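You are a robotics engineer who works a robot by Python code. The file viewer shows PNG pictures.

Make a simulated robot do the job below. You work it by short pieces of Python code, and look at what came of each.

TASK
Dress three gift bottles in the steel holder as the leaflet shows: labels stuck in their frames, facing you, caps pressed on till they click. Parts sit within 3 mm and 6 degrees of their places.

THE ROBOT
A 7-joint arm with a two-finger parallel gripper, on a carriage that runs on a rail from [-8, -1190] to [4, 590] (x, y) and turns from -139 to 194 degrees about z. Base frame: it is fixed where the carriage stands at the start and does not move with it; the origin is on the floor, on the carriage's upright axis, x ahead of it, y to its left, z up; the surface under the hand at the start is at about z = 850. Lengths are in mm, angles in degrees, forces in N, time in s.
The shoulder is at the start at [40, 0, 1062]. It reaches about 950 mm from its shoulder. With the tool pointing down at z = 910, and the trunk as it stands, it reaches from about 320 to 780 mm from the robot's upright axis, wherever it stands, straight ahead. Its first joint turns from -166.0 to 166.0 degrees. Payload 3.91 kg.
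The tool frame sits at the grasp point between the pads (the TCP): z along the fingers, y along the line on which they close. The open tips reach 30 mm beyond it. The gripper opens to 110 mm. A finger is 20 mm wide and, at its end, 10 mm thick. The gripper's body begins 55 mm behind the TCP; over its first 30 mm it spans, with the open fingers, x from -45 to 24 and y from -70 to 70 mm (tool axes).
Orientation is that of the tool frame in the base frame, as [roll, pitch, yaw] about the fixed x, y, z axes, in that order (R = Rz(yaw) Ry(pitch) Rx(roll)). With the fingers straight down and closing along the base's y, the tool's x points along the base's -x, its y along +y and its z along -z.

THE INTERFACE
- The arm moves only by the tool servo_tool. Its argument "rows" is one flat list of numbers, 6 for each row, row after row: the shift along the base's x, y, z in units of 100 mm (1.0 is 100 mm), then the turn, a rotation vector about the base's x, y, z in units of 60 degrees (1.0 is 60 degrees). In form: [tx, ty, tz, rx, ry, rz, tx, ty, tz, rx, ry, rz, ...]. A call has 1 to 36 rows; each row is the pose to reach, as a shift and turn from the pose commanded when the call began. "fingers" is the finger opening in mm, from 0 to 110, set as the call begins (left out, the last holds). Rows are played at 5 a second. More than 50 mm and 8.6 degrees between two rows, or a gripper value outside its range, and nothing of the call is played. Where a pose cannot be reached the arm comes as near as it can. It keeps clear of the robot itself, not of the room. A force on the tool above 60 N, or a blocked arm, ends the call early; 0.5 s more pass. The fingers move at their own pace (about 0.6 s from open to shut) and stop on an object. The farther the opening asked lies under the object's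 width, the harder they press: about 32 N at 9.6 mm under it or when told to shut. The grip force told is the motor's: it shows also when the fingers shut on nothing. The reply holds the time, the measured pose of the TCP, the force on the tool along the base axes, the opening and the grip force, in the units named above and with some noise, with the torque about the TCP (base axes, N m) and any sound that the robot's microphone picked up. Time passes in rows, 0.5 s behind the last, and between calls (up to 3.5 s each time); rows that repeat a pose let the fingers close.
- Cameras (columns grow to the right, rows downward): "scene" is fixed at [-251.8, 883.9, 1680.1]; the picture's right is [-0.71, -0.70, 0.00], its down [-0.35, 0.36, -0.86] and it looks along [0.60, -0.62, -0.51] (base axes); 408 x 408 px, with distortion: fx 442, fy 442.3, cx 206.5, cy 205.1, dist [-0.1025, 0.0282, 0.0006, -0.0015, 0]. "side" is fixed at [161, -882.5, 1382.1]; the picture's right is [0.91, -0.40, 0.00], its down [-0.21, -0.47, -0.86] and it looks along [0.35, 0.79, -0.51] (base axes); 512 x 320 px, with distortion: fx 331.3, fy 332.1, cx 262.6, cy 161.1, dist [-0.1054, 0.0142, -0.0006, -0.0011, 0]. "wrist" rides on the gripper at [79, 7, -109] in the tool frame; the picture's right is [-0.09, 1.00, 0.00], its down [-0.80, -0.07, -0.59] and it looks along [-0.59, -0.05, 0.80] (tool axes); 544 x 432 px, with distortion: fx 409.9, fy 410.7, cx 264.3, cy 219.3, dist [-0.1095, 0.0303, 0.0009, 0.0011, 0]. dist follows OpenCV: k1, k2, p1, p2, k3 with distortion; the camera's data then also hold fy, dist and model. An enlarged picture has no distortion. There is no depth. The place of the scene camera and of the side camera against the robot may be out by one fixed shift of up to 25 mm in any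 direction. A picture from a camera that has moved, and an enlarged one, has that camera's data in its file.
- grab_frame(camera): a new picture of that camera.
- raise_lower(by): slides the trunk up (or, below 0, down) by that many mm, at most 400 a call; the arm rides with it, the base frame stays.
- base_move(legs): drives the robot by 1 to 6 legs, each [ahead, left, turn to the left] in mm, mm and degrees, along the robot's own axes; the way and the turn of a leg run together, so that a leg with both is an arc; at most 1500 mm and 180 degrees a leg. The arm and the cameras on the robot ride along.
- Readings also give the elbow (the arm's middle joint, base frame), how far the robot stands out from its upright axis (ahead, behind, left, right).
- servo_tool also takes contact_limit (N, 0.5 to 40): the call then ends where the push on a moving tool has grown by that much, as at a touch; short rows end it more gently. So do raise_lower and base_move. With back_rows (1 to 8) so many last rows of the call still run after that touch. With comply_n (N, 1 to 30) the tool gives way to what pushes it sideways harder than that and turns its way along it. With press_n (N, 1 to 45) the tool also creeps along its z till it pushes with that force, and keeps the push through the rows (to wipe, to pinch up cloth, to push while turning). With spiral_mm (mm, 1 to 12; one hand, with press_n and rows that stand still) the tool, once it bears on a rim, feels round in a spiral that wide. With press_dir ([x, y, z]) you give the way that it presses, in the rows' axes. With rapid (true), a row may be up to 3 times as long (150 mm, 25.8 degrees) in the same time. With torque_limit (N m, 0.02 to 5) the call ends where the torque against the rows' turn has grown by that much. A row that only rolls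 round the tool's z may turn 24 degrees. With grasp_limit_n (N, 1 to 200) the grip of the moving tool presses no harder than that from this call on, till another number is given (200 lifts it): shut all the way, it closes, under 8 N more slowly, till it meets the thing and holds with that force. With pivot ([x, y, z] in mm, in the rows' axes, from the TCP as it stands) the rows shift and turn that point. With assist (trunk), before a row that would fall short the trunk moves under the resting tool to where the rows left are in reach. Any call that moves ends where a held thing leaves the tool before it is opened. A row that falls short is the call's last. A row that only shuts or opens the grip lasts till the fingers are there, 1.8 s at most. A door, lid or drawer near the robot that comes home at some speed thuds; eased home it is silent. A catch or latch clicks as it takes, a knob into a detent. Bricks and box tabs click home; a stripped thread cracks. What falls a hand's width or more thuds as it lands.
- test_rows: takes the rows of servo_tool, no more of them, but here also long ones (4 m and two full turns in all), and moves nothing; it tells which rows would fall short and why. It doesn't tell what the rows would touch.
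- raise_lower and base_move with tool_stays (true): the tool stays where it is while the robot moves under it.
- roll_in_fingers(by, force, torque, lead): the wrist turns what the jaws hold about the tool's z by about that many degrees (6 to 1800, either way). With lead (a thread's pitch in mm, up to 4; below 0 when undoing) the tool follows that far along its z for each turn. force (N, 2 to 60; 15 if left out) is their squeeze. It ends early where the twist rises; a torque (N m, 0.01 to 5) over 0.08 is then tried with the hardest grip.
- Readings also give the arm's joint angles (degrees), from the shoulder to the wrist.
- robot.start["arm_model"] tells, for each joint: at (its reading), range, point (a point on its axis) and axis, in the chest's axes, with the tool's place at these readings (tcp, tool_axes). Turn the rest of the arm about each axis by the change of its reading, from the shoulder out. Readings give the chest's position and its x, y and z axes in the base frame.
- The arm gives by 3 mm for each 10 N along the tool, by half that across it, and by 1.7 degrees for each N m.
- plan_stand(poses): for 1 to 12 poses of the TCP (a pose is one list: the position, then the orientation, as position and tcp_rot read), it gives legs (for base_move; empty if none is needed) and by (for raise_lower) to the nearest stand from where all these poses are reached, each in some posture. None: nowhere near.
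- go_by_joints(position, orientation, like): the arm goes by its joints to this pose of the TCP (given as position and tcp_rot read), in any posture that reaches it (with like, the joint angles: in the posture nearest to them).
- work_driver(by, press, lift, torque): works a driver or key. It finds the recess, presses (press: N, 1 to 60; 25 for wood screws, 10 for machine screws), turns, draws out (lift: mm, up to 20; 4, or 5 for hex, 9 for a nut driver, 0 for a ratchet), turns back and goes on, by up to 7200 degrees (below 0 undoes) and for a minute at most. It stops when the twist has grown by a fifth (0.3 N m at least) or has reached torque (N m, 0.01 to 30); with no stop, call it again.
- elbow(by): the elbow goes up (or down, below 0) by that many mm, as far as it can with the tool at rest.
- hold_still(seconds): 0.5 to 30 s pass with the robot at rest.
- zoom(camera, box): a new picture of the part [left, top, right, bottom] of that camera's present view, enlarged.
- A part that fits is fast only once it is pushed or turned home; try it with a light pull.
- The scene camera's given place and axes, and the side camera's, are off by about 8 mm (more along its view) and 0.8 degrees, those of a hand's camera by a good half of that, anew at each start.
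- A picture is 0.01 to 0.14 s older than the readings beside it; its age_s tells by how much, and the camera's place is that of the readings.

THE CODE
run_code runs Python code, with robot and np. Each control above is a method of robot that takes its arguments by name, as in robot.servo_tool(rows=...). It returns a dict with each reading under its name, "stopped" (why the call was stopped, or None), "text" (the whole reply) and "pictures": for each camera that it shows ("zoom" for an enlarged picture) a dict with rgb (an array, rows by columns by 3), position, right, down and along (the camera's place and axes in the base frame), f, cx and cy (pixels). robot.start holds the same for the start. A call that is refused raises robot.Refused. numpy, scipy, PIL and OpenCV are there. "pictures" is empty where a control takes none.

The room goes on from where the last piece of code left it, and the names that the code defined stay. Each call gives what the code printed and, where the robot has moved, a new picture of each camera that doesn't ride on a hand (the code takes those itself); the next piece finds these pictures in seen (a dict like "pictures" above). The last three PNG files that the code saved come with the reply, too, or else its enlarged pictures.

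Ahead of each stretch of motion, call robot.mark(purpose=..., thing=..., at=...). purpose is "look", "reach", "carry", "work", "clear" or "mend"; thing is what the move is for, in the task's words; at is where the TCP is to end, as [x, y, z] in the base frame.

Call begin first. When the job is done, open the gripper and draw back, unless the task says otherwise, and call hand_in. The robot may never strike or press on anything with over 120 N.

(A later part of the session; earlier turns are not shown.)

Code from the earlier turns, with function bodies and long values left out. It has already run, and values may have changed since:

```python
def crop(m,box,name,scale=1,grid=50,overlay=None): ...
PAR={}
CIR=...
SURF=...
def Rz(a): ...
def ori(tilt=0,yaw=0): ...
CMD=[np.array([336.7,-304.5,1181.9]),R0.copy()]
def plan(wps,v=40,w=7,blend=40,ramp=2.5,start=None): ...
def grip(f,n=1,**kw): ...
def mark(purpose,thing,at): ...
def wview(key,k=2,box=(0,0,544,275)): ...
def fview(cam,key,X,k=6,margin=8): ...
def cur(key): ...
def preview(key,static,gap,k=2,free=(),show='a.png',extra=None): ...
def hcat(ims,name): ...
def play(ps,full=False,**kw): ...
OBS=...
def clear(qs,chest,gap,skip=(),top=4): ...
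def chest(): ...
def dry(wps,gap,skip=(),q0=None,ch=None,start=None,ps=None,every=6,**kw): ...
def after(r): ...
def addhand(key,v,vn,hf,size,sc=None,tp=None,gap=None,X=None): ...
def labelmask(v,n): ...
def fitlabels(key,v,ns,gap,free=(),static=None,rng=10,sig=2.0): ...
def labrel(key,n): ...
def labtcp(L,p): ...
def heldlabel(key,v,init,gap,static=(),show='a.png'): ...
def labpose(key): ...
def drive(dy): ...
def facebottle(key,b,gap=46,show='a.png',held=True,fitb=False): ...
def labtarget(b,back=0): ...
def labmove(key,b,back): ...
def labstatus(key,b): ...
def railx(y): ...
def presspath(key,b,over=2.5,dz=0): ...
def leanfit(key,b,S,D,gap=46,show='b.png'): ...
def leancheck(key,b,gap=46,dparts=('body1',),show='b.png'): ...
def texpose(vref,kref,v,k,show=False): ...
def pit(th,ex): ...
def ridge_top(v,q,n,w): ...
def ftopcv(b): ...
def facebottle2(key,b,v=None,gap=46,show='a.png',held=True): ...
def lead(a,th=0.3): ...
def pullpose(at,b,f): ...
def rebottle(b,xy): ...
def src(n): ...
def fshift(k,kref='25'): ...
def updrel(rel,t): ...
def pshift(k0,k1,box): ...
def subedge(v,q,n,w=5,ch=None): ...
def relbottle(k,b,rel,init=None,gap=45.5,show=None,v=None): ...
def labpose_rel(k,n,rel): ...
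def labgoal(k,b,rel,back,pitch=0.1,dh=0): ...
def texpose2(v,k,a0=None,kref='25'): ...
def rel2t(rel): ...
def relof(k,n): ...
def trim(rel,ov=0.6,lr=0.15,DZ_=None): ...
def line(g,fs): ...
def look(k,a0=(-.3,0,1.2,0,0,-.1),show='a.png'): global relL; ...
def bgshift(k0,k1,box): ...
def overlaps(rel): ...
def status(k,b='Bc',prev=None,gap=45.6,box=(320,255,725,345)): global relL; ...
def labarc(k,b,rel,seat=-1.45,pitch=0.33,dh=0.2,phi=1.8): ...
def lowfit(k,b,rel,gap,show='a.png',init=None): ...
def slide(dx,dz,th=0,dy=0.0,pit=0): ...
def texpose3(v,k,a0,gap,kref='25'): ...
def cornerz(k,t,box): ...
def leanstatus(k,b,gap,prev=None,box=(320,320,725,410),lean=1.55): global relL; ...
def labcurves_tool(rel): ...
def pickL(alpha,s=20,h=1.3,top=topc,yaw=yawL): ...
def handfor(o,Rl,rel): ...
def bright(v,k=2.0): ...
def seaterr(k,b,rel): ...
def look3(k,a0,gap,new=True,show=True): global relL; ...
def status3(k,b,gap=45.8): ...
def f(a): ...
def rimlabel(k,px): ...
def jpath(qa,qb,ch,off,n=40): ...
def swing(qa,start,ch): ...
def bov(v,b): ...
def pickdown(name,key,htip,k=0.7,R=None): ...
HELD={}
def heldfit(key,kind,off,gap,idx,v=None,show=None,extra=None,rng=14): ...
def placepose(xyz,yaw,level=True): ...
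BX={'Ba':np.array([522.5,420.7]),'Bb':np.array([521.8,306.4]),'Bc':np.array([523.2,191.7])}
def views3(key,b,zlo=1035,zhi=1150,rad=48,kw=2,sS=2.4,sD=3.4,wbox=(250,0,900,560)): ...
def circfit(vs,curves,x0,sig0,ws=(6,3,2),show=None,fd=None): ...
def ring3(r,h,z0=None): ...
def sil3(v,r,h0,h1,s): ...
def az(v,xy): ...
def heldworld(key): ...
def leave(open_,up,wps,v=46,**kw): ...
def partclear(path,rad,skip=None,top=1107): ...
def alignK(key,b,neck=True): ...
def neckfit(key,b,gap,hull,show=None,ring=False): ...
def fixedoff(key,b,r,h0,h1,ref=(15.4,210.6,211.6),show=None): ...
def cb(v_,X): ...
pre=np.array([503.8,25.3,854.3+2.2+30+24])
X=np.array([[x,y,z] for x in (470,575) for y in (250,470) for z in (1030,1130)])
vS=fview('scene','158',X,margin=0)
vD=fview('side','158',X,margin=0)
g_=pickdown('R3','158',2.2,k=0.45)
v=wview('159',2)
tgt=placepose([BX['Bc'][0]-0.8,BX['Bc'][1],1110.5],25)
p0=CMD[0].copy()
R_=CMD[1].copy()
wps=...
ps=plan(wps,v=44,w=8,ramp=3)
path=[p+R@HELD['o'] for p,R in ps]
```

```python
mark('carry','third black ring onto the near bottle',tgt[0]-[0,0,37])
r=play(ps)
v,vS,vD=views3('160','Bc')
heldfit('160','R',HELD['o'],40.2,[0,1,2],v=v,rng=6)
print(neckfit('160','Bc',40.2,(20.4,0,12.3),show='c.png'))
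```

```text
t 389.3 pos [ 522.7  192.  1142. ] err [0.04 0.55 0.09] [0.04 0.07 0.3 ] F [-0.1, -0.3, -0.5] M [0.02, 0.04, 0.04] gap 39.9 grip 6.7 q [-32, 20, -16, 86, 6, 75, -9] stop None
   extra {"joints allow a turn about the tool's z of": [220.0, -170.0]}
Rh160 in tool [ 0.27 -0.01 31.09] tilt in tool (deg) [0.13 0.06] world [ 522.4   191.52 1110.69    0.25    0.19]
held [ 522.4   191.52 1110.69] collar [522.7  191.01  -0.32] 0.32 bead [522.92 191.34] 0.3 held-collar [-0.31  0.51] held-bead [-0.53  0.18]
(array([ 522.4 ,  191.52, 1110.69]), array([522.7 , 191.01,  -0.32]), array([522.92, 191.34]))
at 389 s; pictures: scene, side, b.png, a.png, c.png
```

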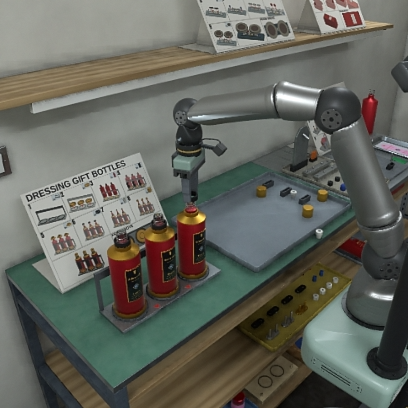

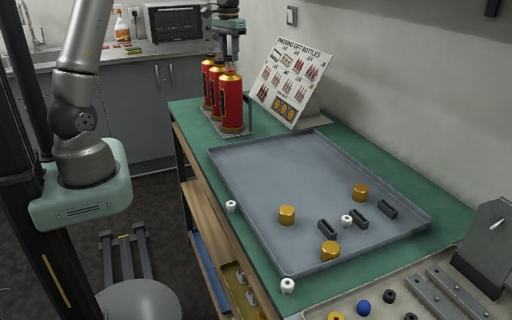

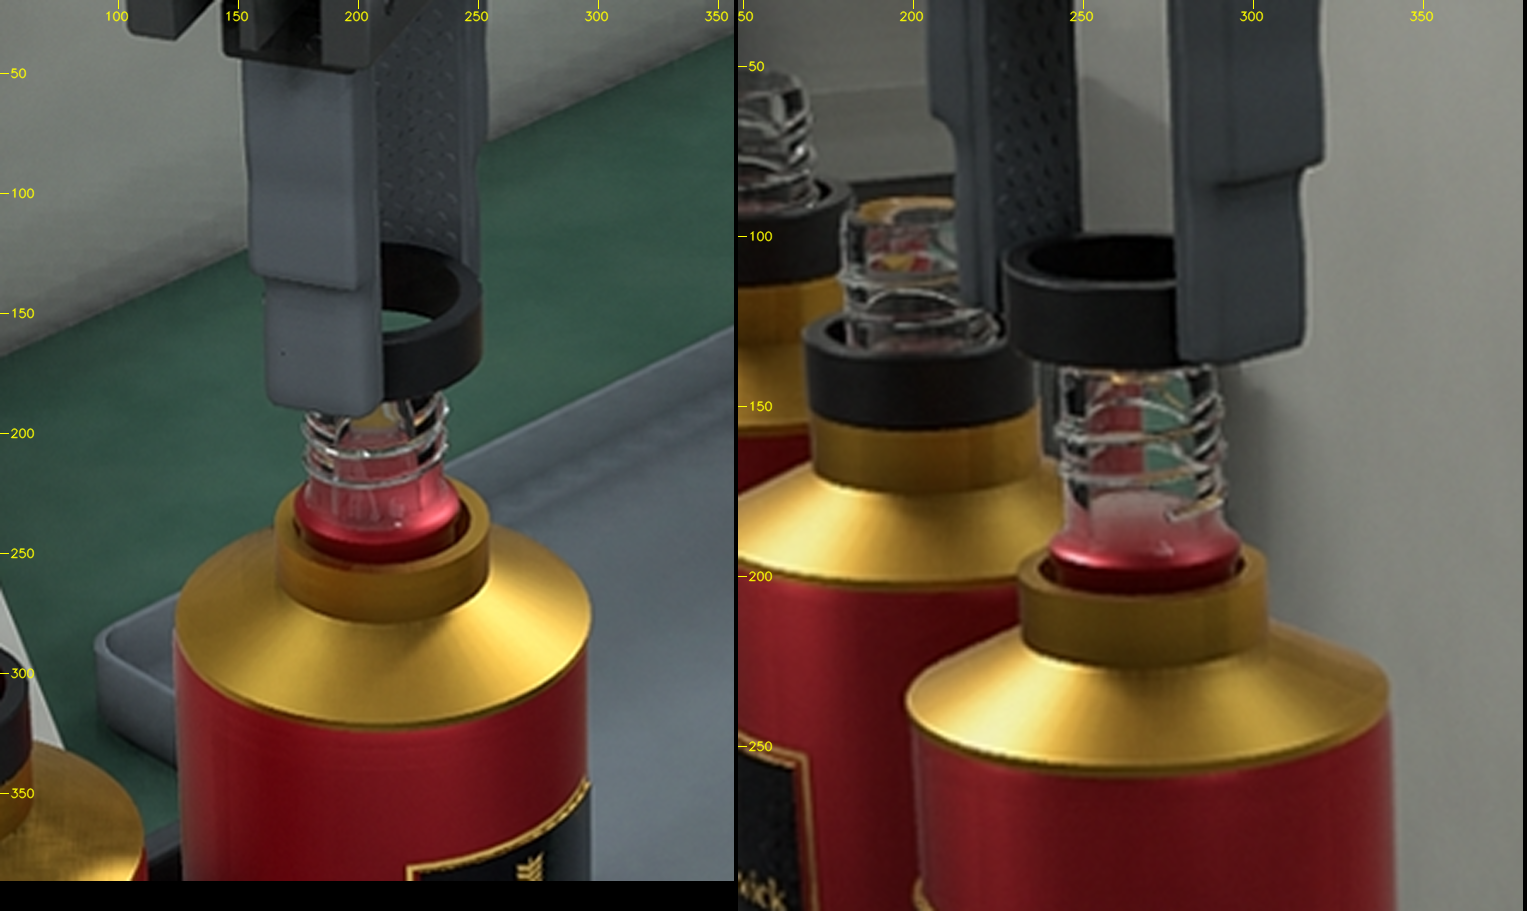

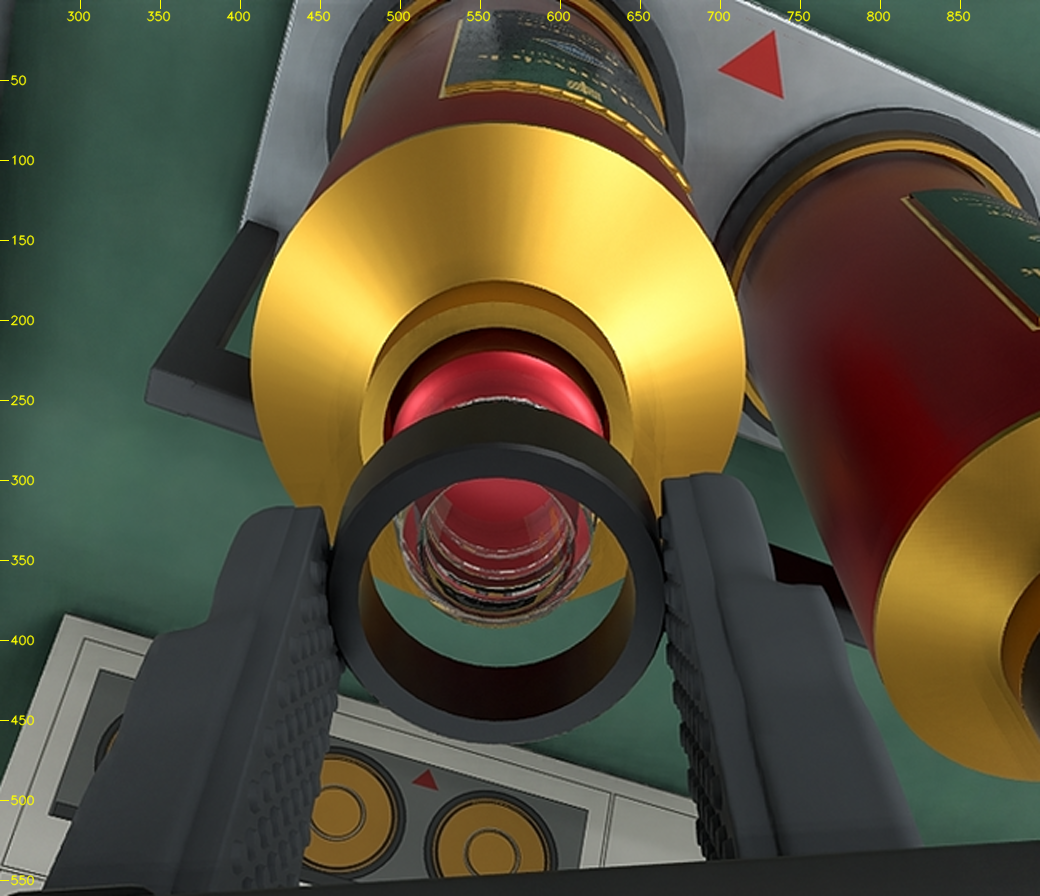

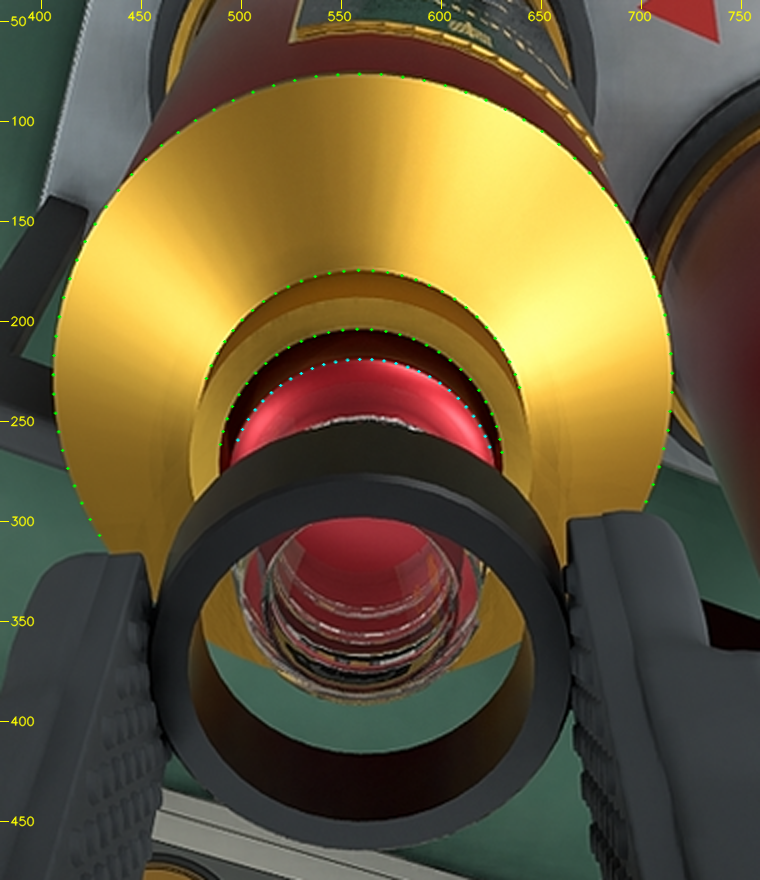

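```python
p0=CMD[0].copy(); R_=CMD[1].copy()
ps=plan([(p0+[0.55,0,-3],R_,2),(p0+[0.55,0,-28],R_)],v=9,ramp=2)
r=play(ps,contact_limit=3.0)
v,vS,vD=views3('161','Bc')
print(neckfit('161','Bc',40.3,(20.4,0,12.3)))
```

```text
t 390.9 pos [ 523.9  190.5 1112.5] err [ 0.69 -0.95 -1.41] [-0.    0.16  0.3 ] F [-1.1, -0.6, 0.1] M [-0.01, 0.03, 0.0] gap 39.9 grip 6.9 q [-32, 21, -16, 89, 6, 71, -9] stop None
   extra {"joints allow a turn about the tool's z of": [220.0, -170.0]}
held [ 523.19  190.93 1081.96] collar [522.62 191.53   0.13] 0.18 bead [522.62 191.53] 0.0 held-collar [ 0.57 -0.6 ] held-bead [ 0.57 -0.6 ]
(array([ 523.19,  190.93, 1081.96]), array([522.62, 191.53,   0.13]), array([522.62, 191.53]))
at 391 s; pictures: scene, side, b.png, a.png
```

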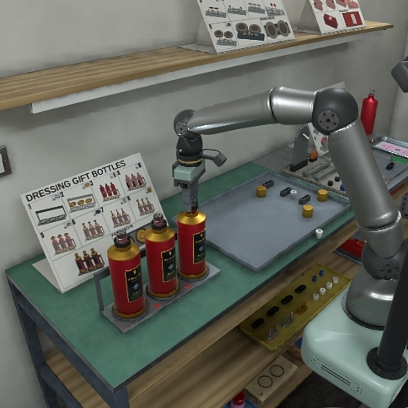

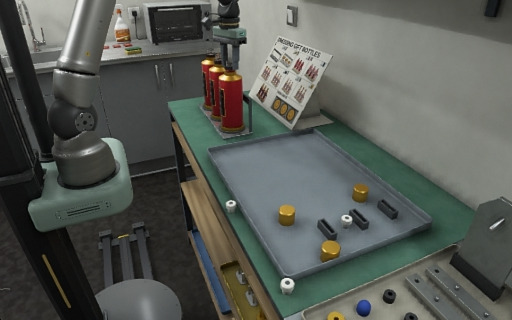

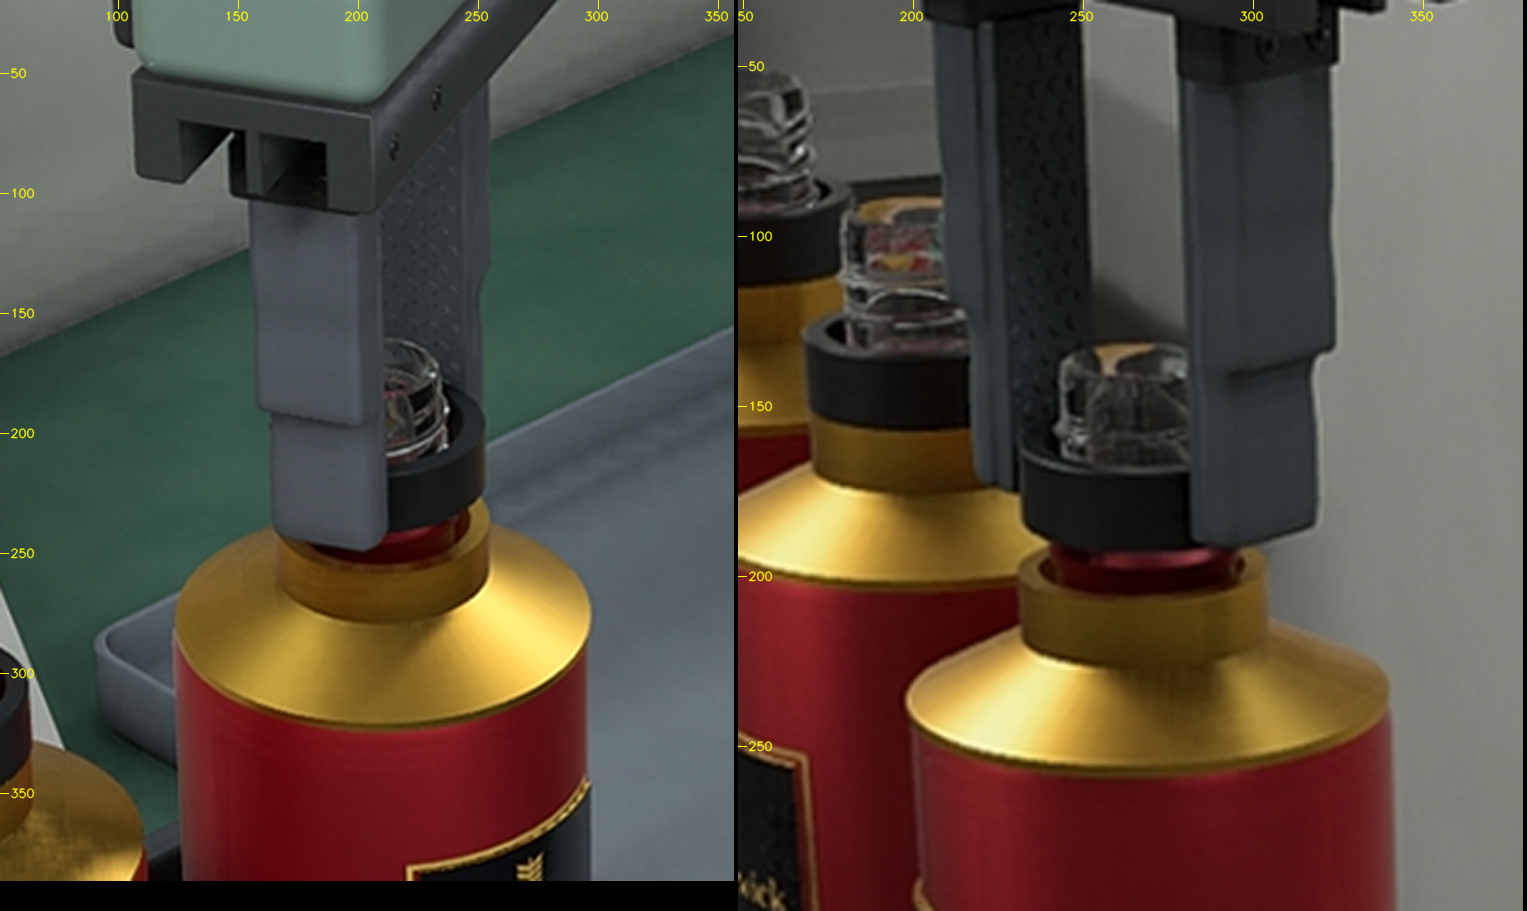

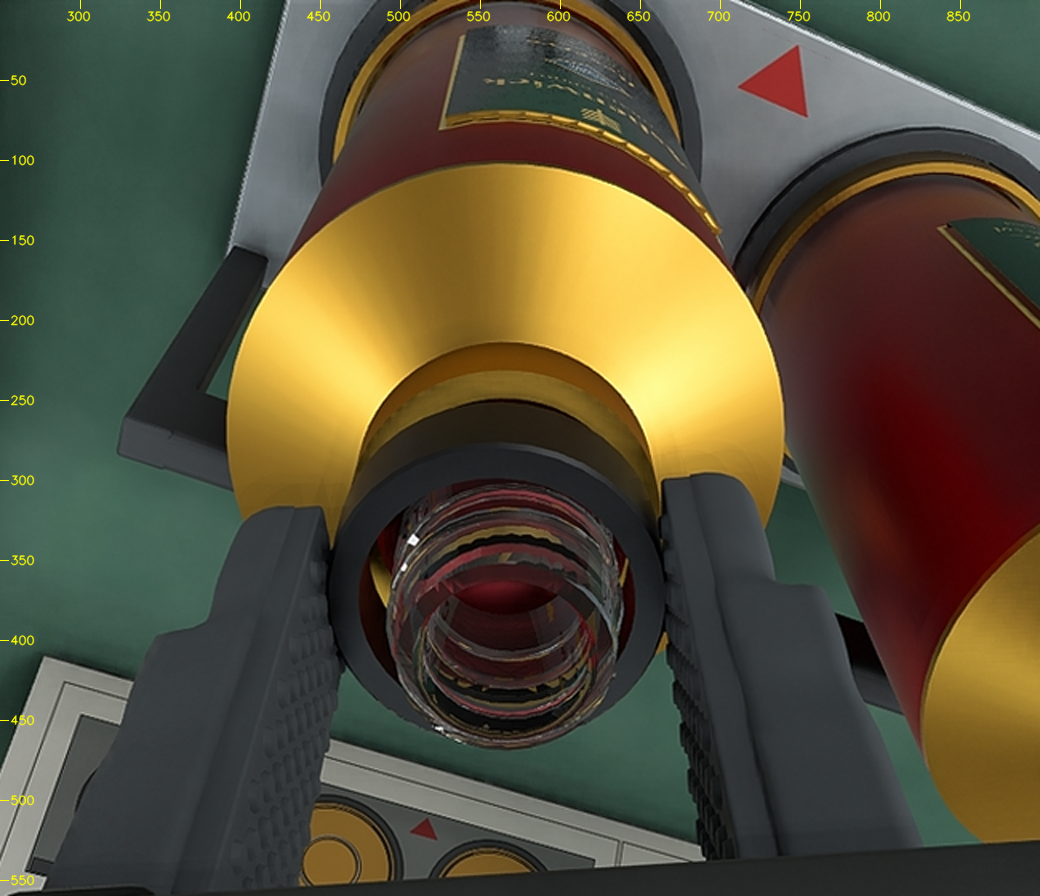

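```python
p0=CMD[0].copy(); R_=CMD[1].copy(); d=np.array([-0.15,0.45])
ps=[(p0+np.r_[d*0.9,-2.0],R_),(p0+np.r_[d,-4.8],R_),(p0+np.r_[d,-7.3],R_),(p0+np.r_[d,-8.7],R_)]
r=play(ps,contact_limit=3.0)
v,vS,vD=views3('162','Bc')
print(neckfit('162','Bc',40.3,(20.4,0,12.3)))
```

```text
t 392.0 pos [ 524.6  190.4 1105.1] err [ 1.54 -1.5  -0.11] [ 0.08 -0.02  0.3 ] F [1.1, -0.2, 3.7] M [0.02, -0.02, 0.02] gap 39.9 grip 7.2 q [-32, 21, -15, 90, 6, 69, -9] stop None
   extra {"joints allow a turn about the tool's z of": [220.0, -170.0]}
held [ 523.34  191.3  1073.96] collar [522.65 191.45  -0.4 ] 0.15 bead [522.65 191.45] 0.0 held-collar [ 0.7  -0.15] held-bead [ 0.7  -0.15]
(array([ 523.34,  191.3 , 1073.96]), array([522.65, 191.45,  -0.4 ]), array([522.65, 191.45]))
at 392 s; pictures: scene, side, b.png, a.png
```

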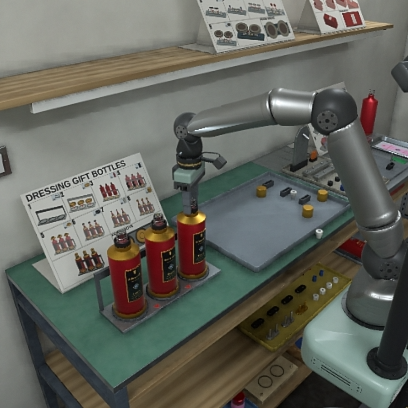

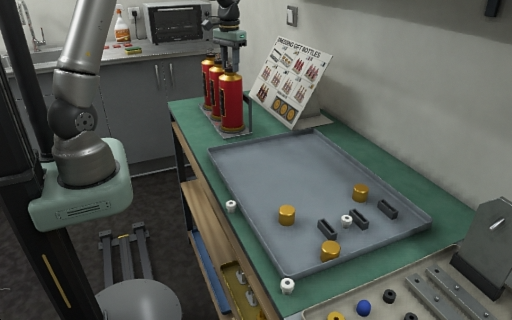

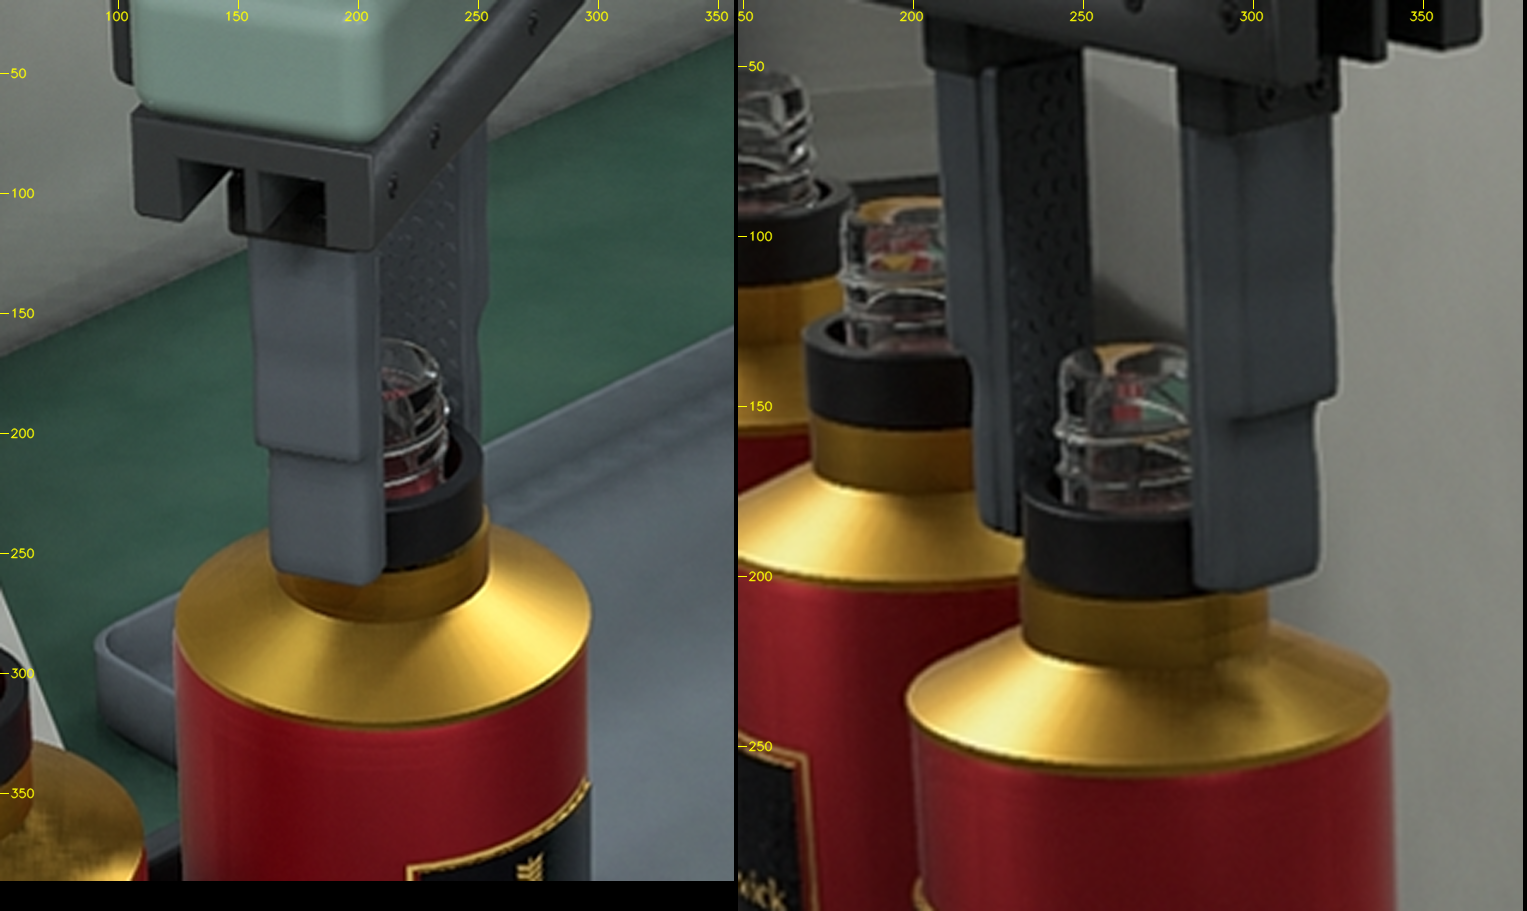

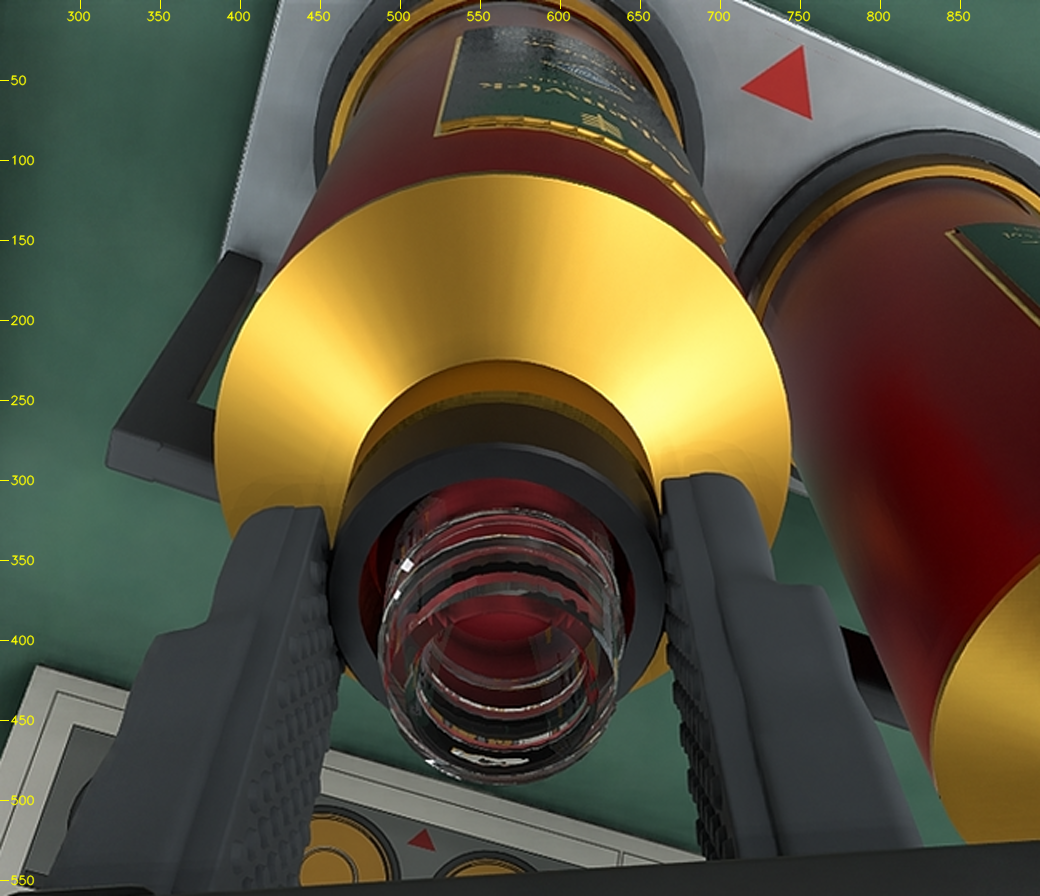

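```python
print({k:PAR[k] for k in ['P1','P2','P3','C1','C2','C3']})
print([k for k in PAR if not k.startswith(('dv_','x_'))])
for k in ['rP','hP','rC','hC','P','C','gP','gC']:
    if k in PAR: print(k,PAR[k])
ims=[]
for n in ['P1','P2','P3']:
    c=np.r_[PAR[n],PAR['zs'][SURF[n]]]; X=c+np.array([[x,y,z] for x in (-38,38) for y in (-38,38) for z in (0,32)])
    vD=fview('side','162'+n,X,margin=0); ims.append(crop(vD,cb(vD,X),None,1.3,50))
hcat(ims,'a.png')
```

```text
{'P1': array([ 362.07, -246.89]), 'P2': array([ 377.5 , -516.28]), 'P3': array([ 587.17, -413.48]), 'C1': array([ 469.64, -337.6 ]), 'C2': array([ 496.7 , -480.93]), 'C3': array([ 687.38, -337.91])}
['cam_scene', 'cam_side', 'cam_wrist', 'pt_hc', 'pt_hd', 'pt_f1t', 'pt_f1b', 'pt_mat', 'pt_hole1', 'pt_hole2', 'pt_lf', 'tg', 'zs', 'dP', 'dC', 'dK', 'dR', 'dO', 'dH', 'P1', 'P2', 'P3', 'C1', 'C2', 'C3', 'K1', 'K2', 'K3', 'R1', 'R2', 'R3', 'O1', 'O2', 'O3', 'H1', 'H2', 'H3', 'B1', 'B2', 'B3', 'dB', 'dF', 'fB1', 'fB2', 'fB3', 'Oa', 'pt_rf_r', 'pt_rb_r', 'pt_rl_r', 'pt_rf_l', 'pt_rb_l', 'pt_rl_l', 'Ob1', 'Ob2', 'Ob3', 'dN', 'fB1s', 'fBh11', 'fBh12', 'fB2s', 'fBa', 'fBh14', 'fB3s', 'fBb', 'fBh16', 'fBc', 'dL', 'fBc27', 'fBp26', 'fBc28', 'fBc29', 'fBc31', 'fBc33', 'fBq25', 'fBq26', 'fBq27', 'fBq28', 'fBq29', 'fBq30', 'fBq31', 'fBq32', 'fBq33', 'fBq34', 'fBq35', 'fBc35', 'fBq36', 'fBc36', 'fBq37', 'fBq38', 'fBc39', 'fBq52', 'fBq53', 'fBc53', 'fBq54', 'fBc54', 'fBq55', 'fBc55', 'fBq57', 'fBq58', 'fBq59', 'fBq61', 'fBq62', 'fBc62', 'fBq64', 'fBq65', 'fBq66', 'fBc66', 'fBq67', 'fBc67', 'fBq68', 'fBq69', 'fBc69', 'fBq700', 'fBq701', 'fBq702', 'fBq71', 'fBq72', 'fBc73', 'fBq77', 'fBq78', 'fBq79', 'fBq80', 'fBq94', 'fBq95', 'fBq96', 'fBq97', 'fBq98', 'fBq99', 'fBq104', 'fBq105', 'fBq106', 'fBq107', 'fBq108', 'fBq109', 'fBq111',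 'fBq112', 'fBq113', 'fBq114', 'fBq115', 'fBq117', 'fBq118', 'fBq119', 'fBq120', 'fBq121', 'fBq122', 'fBq123', 'fBq124', 'fBq125', 'fBq126', 'fBq127', 'fBq128', 'fBq129', 'fBq130', 'fBq131', 'fBq132', 'fBq133', 'fBq134']
at 392 s; pictures: a.png
```

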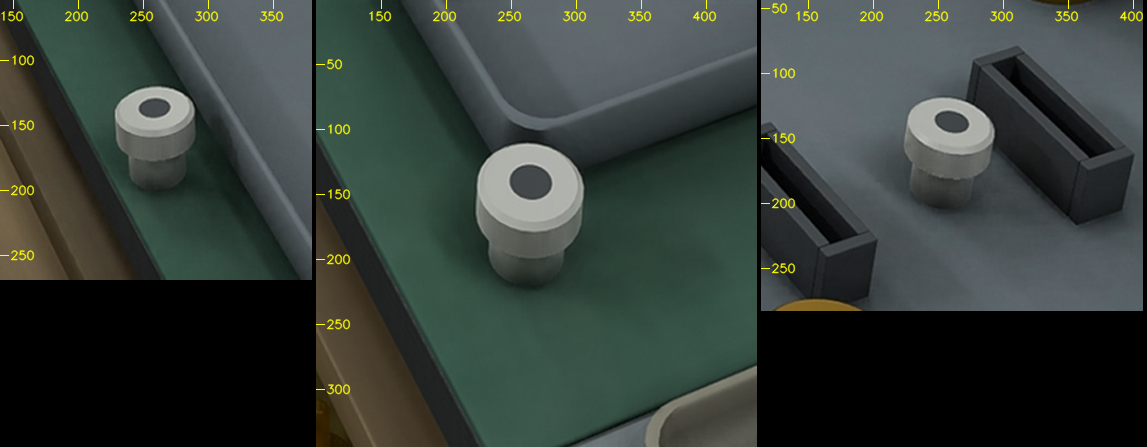

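```python
print(PAR['dP'],CIR['P'],PAR['dC'],CIR['C'])
def fingerclear(n,htip,gap,yaw,skip):
    c=np.r_[PAR[n],PAR['zs'][SURF[n]]+htip]
    pts=np.array([[x,s*(gap/2+y),z] for s in (-1,1) for x in np.linspace(-10,10,5) for y in (0,5,10) for z in (0,5,10,20)]+[[x,s*(gap/2+y),z] for s in (-1,1) for x in np.linspace(-10,10,5) for y in (14,) for z in (24,40)])
    W=pts@Rz(yaw).T+c
    return sorted([(round(float(f(W).min()),1),k) for k,f in OBS.items() if k not in skip+(n,'bench')])[:2]
for n in ['P1','P2','P3']:
    for yaw in (-75,-60,-45,-30,-15,0,15,30,45): print(n,yaw,fingerclear(n,17,36,yaw,()))
for n in ['C1','C2','C3']:
    for yaw in (-90,-75,-60,-45,-30,-15,0,15): print(n,yaw,fingerclear(n,12,52,yaw,('P1','P2','P3')))
```

```text
[ 4.9  26.48 12.52 24.97 15.44  8.69] [(<function <lambda> at 0x7f434b5c3880>, 'all'), (<function <lambda> at 0x7f434b5c36a0>, 'all'), (<function <lambda> at 0x7f434b5c3600>, 'near'), (<function <lambda> at 0x7f434b5c37e0>, 'near')] [17.98 33.93 19.75 32.67] [(<function <lambda> at 0x7f434b5c3740>, 'all'), (<function <lambda> at 0x7f434b5c3920>, 'near'), (<function <lambda> at 0x7f434b5c3c40>, 'near')]
P1 -75 [(-3.8, 'trayF'), (96.1, 'C1')]
P1 -60 [(-3.2, 'trayF'), (103.4, 'C1')]
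P1 -45 [(-3.1, 'trayF'), (110.3, 'C1')]
P1 -30 [(-0.7, 'trayF'), (108.5, 'C1')]
P1 -15 [(5.0, 'trayF'), (100.7, 'C1')]
P1 0 [(11.9, 'trayF'), (93.9, 'C1')]
P1 15 [(5.0, 'trayF'), (89.3, 'C1')]
P1 30 [(-0.7, 'trayF'), (87.3, 'C1')]
P1 45 [(-3.1, 'trayF'), (88.3, 'C1')]
P2 -75 [(0.3, 'trayF'), (44.8, 'next')]
P2 -60 [(-3.9, 'trayF'), (37.3, 'next')]
P2 -45 [(-2.7, 'trayF'), (30.1, 'next')]
P2 -30 [(-3.2, 'trayF'), (26.0, 'next')]
P2 -15 [(-3.7, 'trayF'), (25.2, 'next')]
P2 0 [(-3.5, 'trayF'), (26.7, 'next')]
P2 15 [(1.5, 'trayF'), (25.2, 'next')]
P2 30 [(6.8, 'trayF'), (26.0, 'next')]
P2 45 [(12.2, 'trayF'), (29.0, 'next')]
P3 -75 [(-1.9, 'stand2'), (14.7, 'stand1')]
P3 -60 [(-1.5, 'stand2'), (15.1, 'stand1')]
P3 -45 [(0.9, 'stand2'), (17.5, 'stand1')]
P3 -30 [(5.1, 'stand2'), (21.7, 'stand1')]
P3 -15 [(10.9, 'stand2'), (27.5, 'stand1')]
P3 0 [(17.8, 'stand2'), (34.4, 'stand1')]
P3 15 [(10.9, 'stand2'), (27.5, 'stand1')]
P3 30 [(5.1, 'stand2'), (21.7, 'stand1')]
P3 45 [(0.9, 'stand2'), (17.5, 'stand1')]
C1 -90 [(40.6, 'trayF'), (42.3, 'stand1')]
C1 -75 [(39.5, 'trayF'), (50.6, 'stand1')]
C1 -60 [(41.0, 'trayF'), (58.9, 'stand1')]
C1 -45 [(45.0, 'trayF'), (66.1, 'stand1')]
C1 -30 [(51.0, 'trayF'), (62.8, 'stand1')]
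C1 -15 [(55.6, 'stand1'), (58.7, 'trayF')]
C1 0 [(46.7, 'stand1'), (67.6, 'trayF')]
C1 15 [(39.4, 'stand1'), (58.7, 'trayF')]
C2 -90 [(27.6, 'stand1'), (66.5, 'trayF')]
C2 -75 [(18.7, 'stand1'), (65.3, 'trayF')]
C2 -60 [(11.1, 'stand1'), (65.4, 'next')]
C2 -45 [(10.6, 'stand1'), (58.7, 'next')]
C2 -30 [(10.7, 'stand1'), (54.4, 'next')]
C2 -15 [(10.6, 'stand1'), (52.8, 'next')]
C2 0 [(18.2, 'stand1'), (54.1, 'next')]
C2 15 [(26.9, 'stand1'), (52.8, 'next')]
C3 -90 [(38.2, 'stand3'), (41.7, 'stand2')]
C3 -75 [(35.6, 'stand2'), (45.3, 'stand3')]
C3 -60 [(33.8, 'stand2'), (44.0, 'stand3')]
C3 -45 [(34.7, 'stand2'), (36.7, 'stand3')]
C3 -30 [(29.3, 'stand3'), (34.0, 'stand2')]
C3 -15 [(20.3, 'stand3'), (38.6, 'stand2')]
C3 0 [(14.4, 'stand3'), (45.9, 'stand2')]
C3 15 [(15.1, 'stand3'), (54.9, 'stand2')]
at 392 s; pictures: none, as the robot has not moved
```

```python
pre=np.array([362.1,-246.9,850.4+17+30+24]); Rp=ori(0,0)
wps=[(np.array([470,50,1170.]),ori(0,18),70),(np.array([375,-215,1060.]),ori(0,2),80),(pre+[0,0,50],Rp,25),(pre,Rp)]
ps=leave(52,62,wps)
qs=dry(None,52,ps=ps,skip=('Bc',),every=3)
for p,R_ in ps: print(np.round(p,1))
print(clear(qs[4:],chest(),52,top=6))
qs2=dry([(pre-[0,0,24],Rp)],36,q0=qs[-1],start=(pre,Rp),skip=('P1','bench'))
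```

```text
rows 19 maxerr 0.0 max dq [4. 5. 3. 6. 5. 6. 7.] margin 22.5
    [-33  21 -15  91   6  69  -9] [ 190   87 1404]
    [-33  19 -16  84   5  78  -8] [ 177   78 1411]
    [-27   7 -21 100   3  74 -14] [ 121   28 1435]
    [-19   2 -28 111   1  67 -21] [  92    2 1441]
    [ -9   5 -36 117   3  59 -34] [ 105  -10 1439]
    [  3  17 -39 122  15  45 -51] [ 179  -28 1417]
    [  9  25 -34 125  23  37 -59] [ 224  -46 1394]
    [  9  25 -34 125  23  37 -59] [ 224  -46 1394]
  clear [('P1', (21, 18, 'hand')), ('trayF', (22, 18, 'hand')), ('bench', (37, 18, 'hand')), ('Bb', (47, 0, 'hand'))]
[ 523.1  191.9 1105.2]
[ 523.1  191.9 1112.4]
[ 523.1  191.9 1133.9]
[ 520.3  184.5 1166.5]
[ 505.2  144.2 1168.1]
[ 490.1  103.8 1168.7]
[ 475.2   63.6 1165.4]
[ 460.7   23.9 1156.8]
[ 446.9  -14.5 1143.2]
[ 433.3  -52.3 1127.5]
[ 419.8  -90.1 1111.8]
[ 406.2 -127.9 1096.2]
[ 392.8 -165.4 1079.7]
[ 380.2 -200.  1057.4]
[ 370.2 -226.7 1025.5]
[ 364.3 -241.5  985.5]
[ 362.1 -246.8  950.1]
[ 362.1 -246.9  928.6]
[ 362.1 -246.9  921.4]
[('P1', (21, 14, 'hand')), ('trayF', (22, 14, 'hand')), ('Bc', (35, 0, 'hand')), ('bench', (37, 14, 'hand')), ('C1', (94, 14, 'hand')), ('Bb', (119, 0, 'hand'))]
rows 3 maxerr 0.0 max dq [1. 2. 1. 0. 2. 2. 2.] margin 21.9
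    [  9  25 -33 125  24  36 -59] [ 227  -48 1392]
    [ 11  28 -31 125  26  34 -62] [ 239  -55 1384]
  clear [('trayF', (12, 2, 'hand')), ('C1', (95, 2, 'hand')), ('stand1', (182, 2, 'hand')), ('C2', (204, 2, 'hand'))]
at 392 s; pictures: none, as the robot has not moved
```

```python
mark('reach','first white pourer',pre)
r=play(ps,fingers=52.0)
v=preview('163',{'P1':[0,1,2,3]},52,k=2)
X=np.array([[x,y,z] for x in (480,565) for y in (150,460) for z in (1040,1120)])
vS=fview('scene','163',X,margin=0); vD=fview('side','163',X,margin=0)
hcat([crop(vS,cb(vS,X),None,1.6,50),crop(vD,cb(vD,X),None,2.4,50)],'b.png')
```

```text
t 396.5 pos [ 363.9 -245.7  919.8] err [ 1.8  1.2 -1.6] [ 0.1 -0.2  0.3] F [0.3, 0.5, 0.3] M [0.01, -0.01, 0.02] gap 51.6 grip 0.1 q [10, 25, -33, 124, 23, 36, -59] stop None
   extra {"joints allow a turn about the tool's z of": [270.0, -190.0]}
shift [ 0. -2.] vis-read [-0.09 -0.79  0.61] vis-cmd [ 1.71  0.41 -0.99]
at 397 s; pictures: scene, side, a.png, b.png
```

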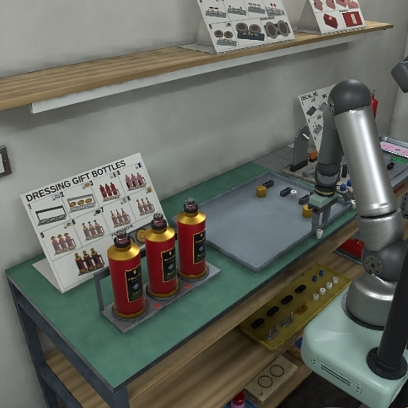

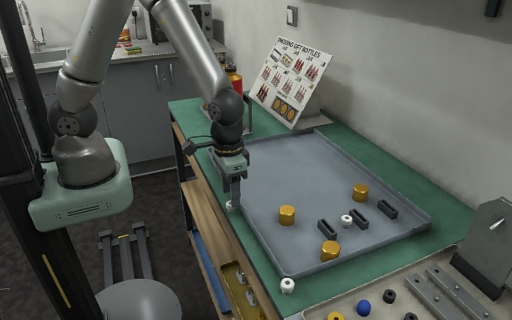

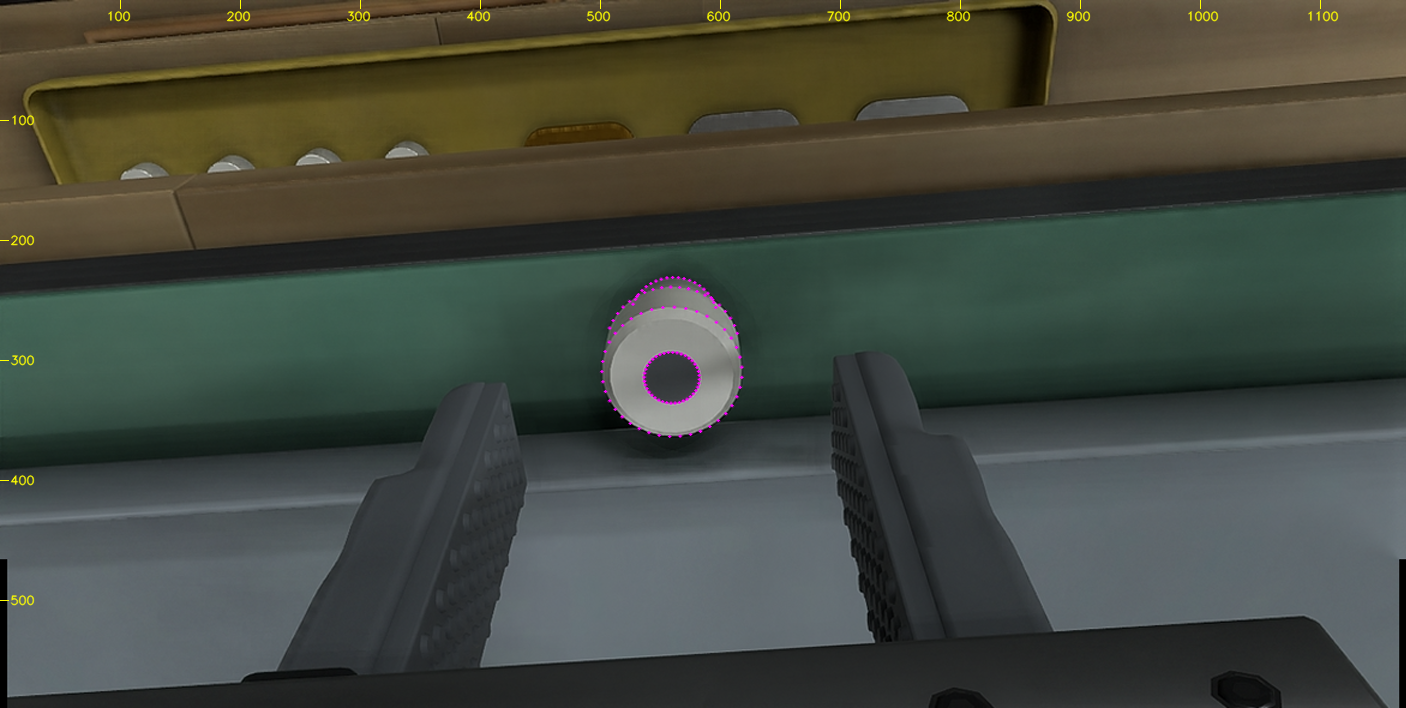

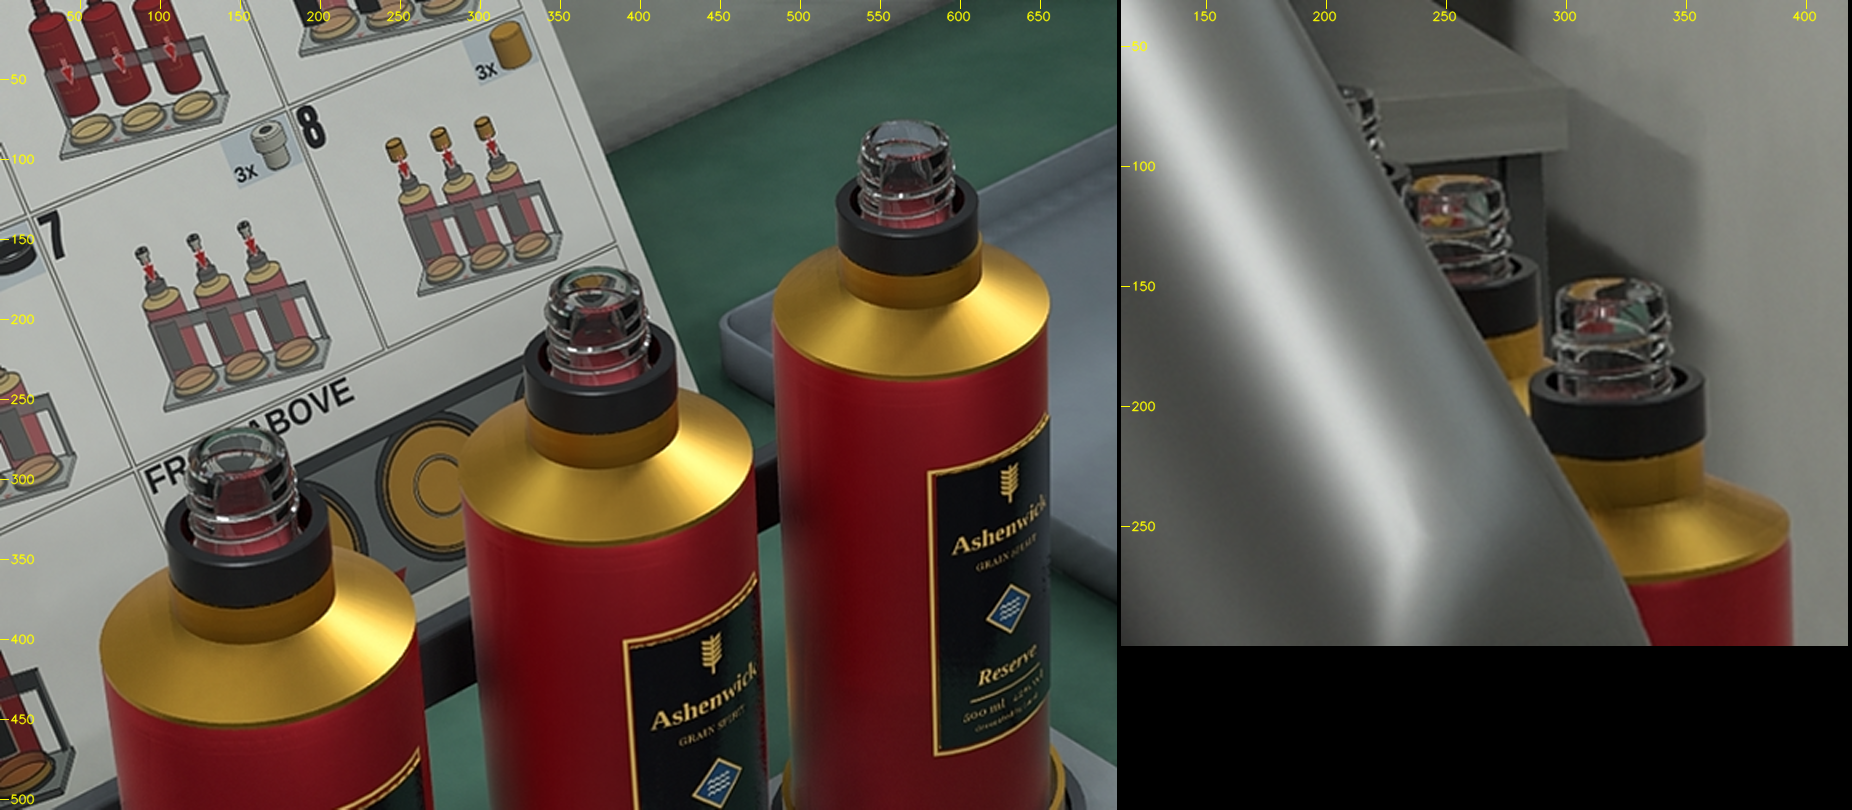

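```python
g_=pickdown('P1','163',17.2,k=0.55); print(g_[0], g_[0]-CMD[0])
mark('reach','first white pourer',g_[0])
r=play(line(g_,[0.3,0.68,0.92,1.0]),fingers=35.0)
v=preview('164',{'P1':[0,1,2,3]},35,k=2,show='c.png')
c=cur('164'); print('part in tool',(np.r_[PAR['P1'],850.4]-c[0])@c[1])
```

```text
[ 361.13 -247.12  898.17] [ -0.97  -0.22 -23.23]
t 397.8 pos [ 362.4 -247.8  897.2] err [ 1.27 -0.68 -0.97] [-0.1 -0.2  0.4] F [1.0, -0.9, -0.4] M [0.02, 0.02, 0.01] gap 35.6 grip 0.0 q [12, 28, -31, 125, 26, 33, -62] stop None
   extra {"joints allow a turn about the tool's z of": [270.0, -190.0]}
shift [-3.  0.] vis-read [-0.18  0.85 -0.17] vis-cmd [ 1.08  0.17 -1.14]
part in tool [ 0.3   0.15 46.63]
at 398 s; pictures: scene, side, c.png
```

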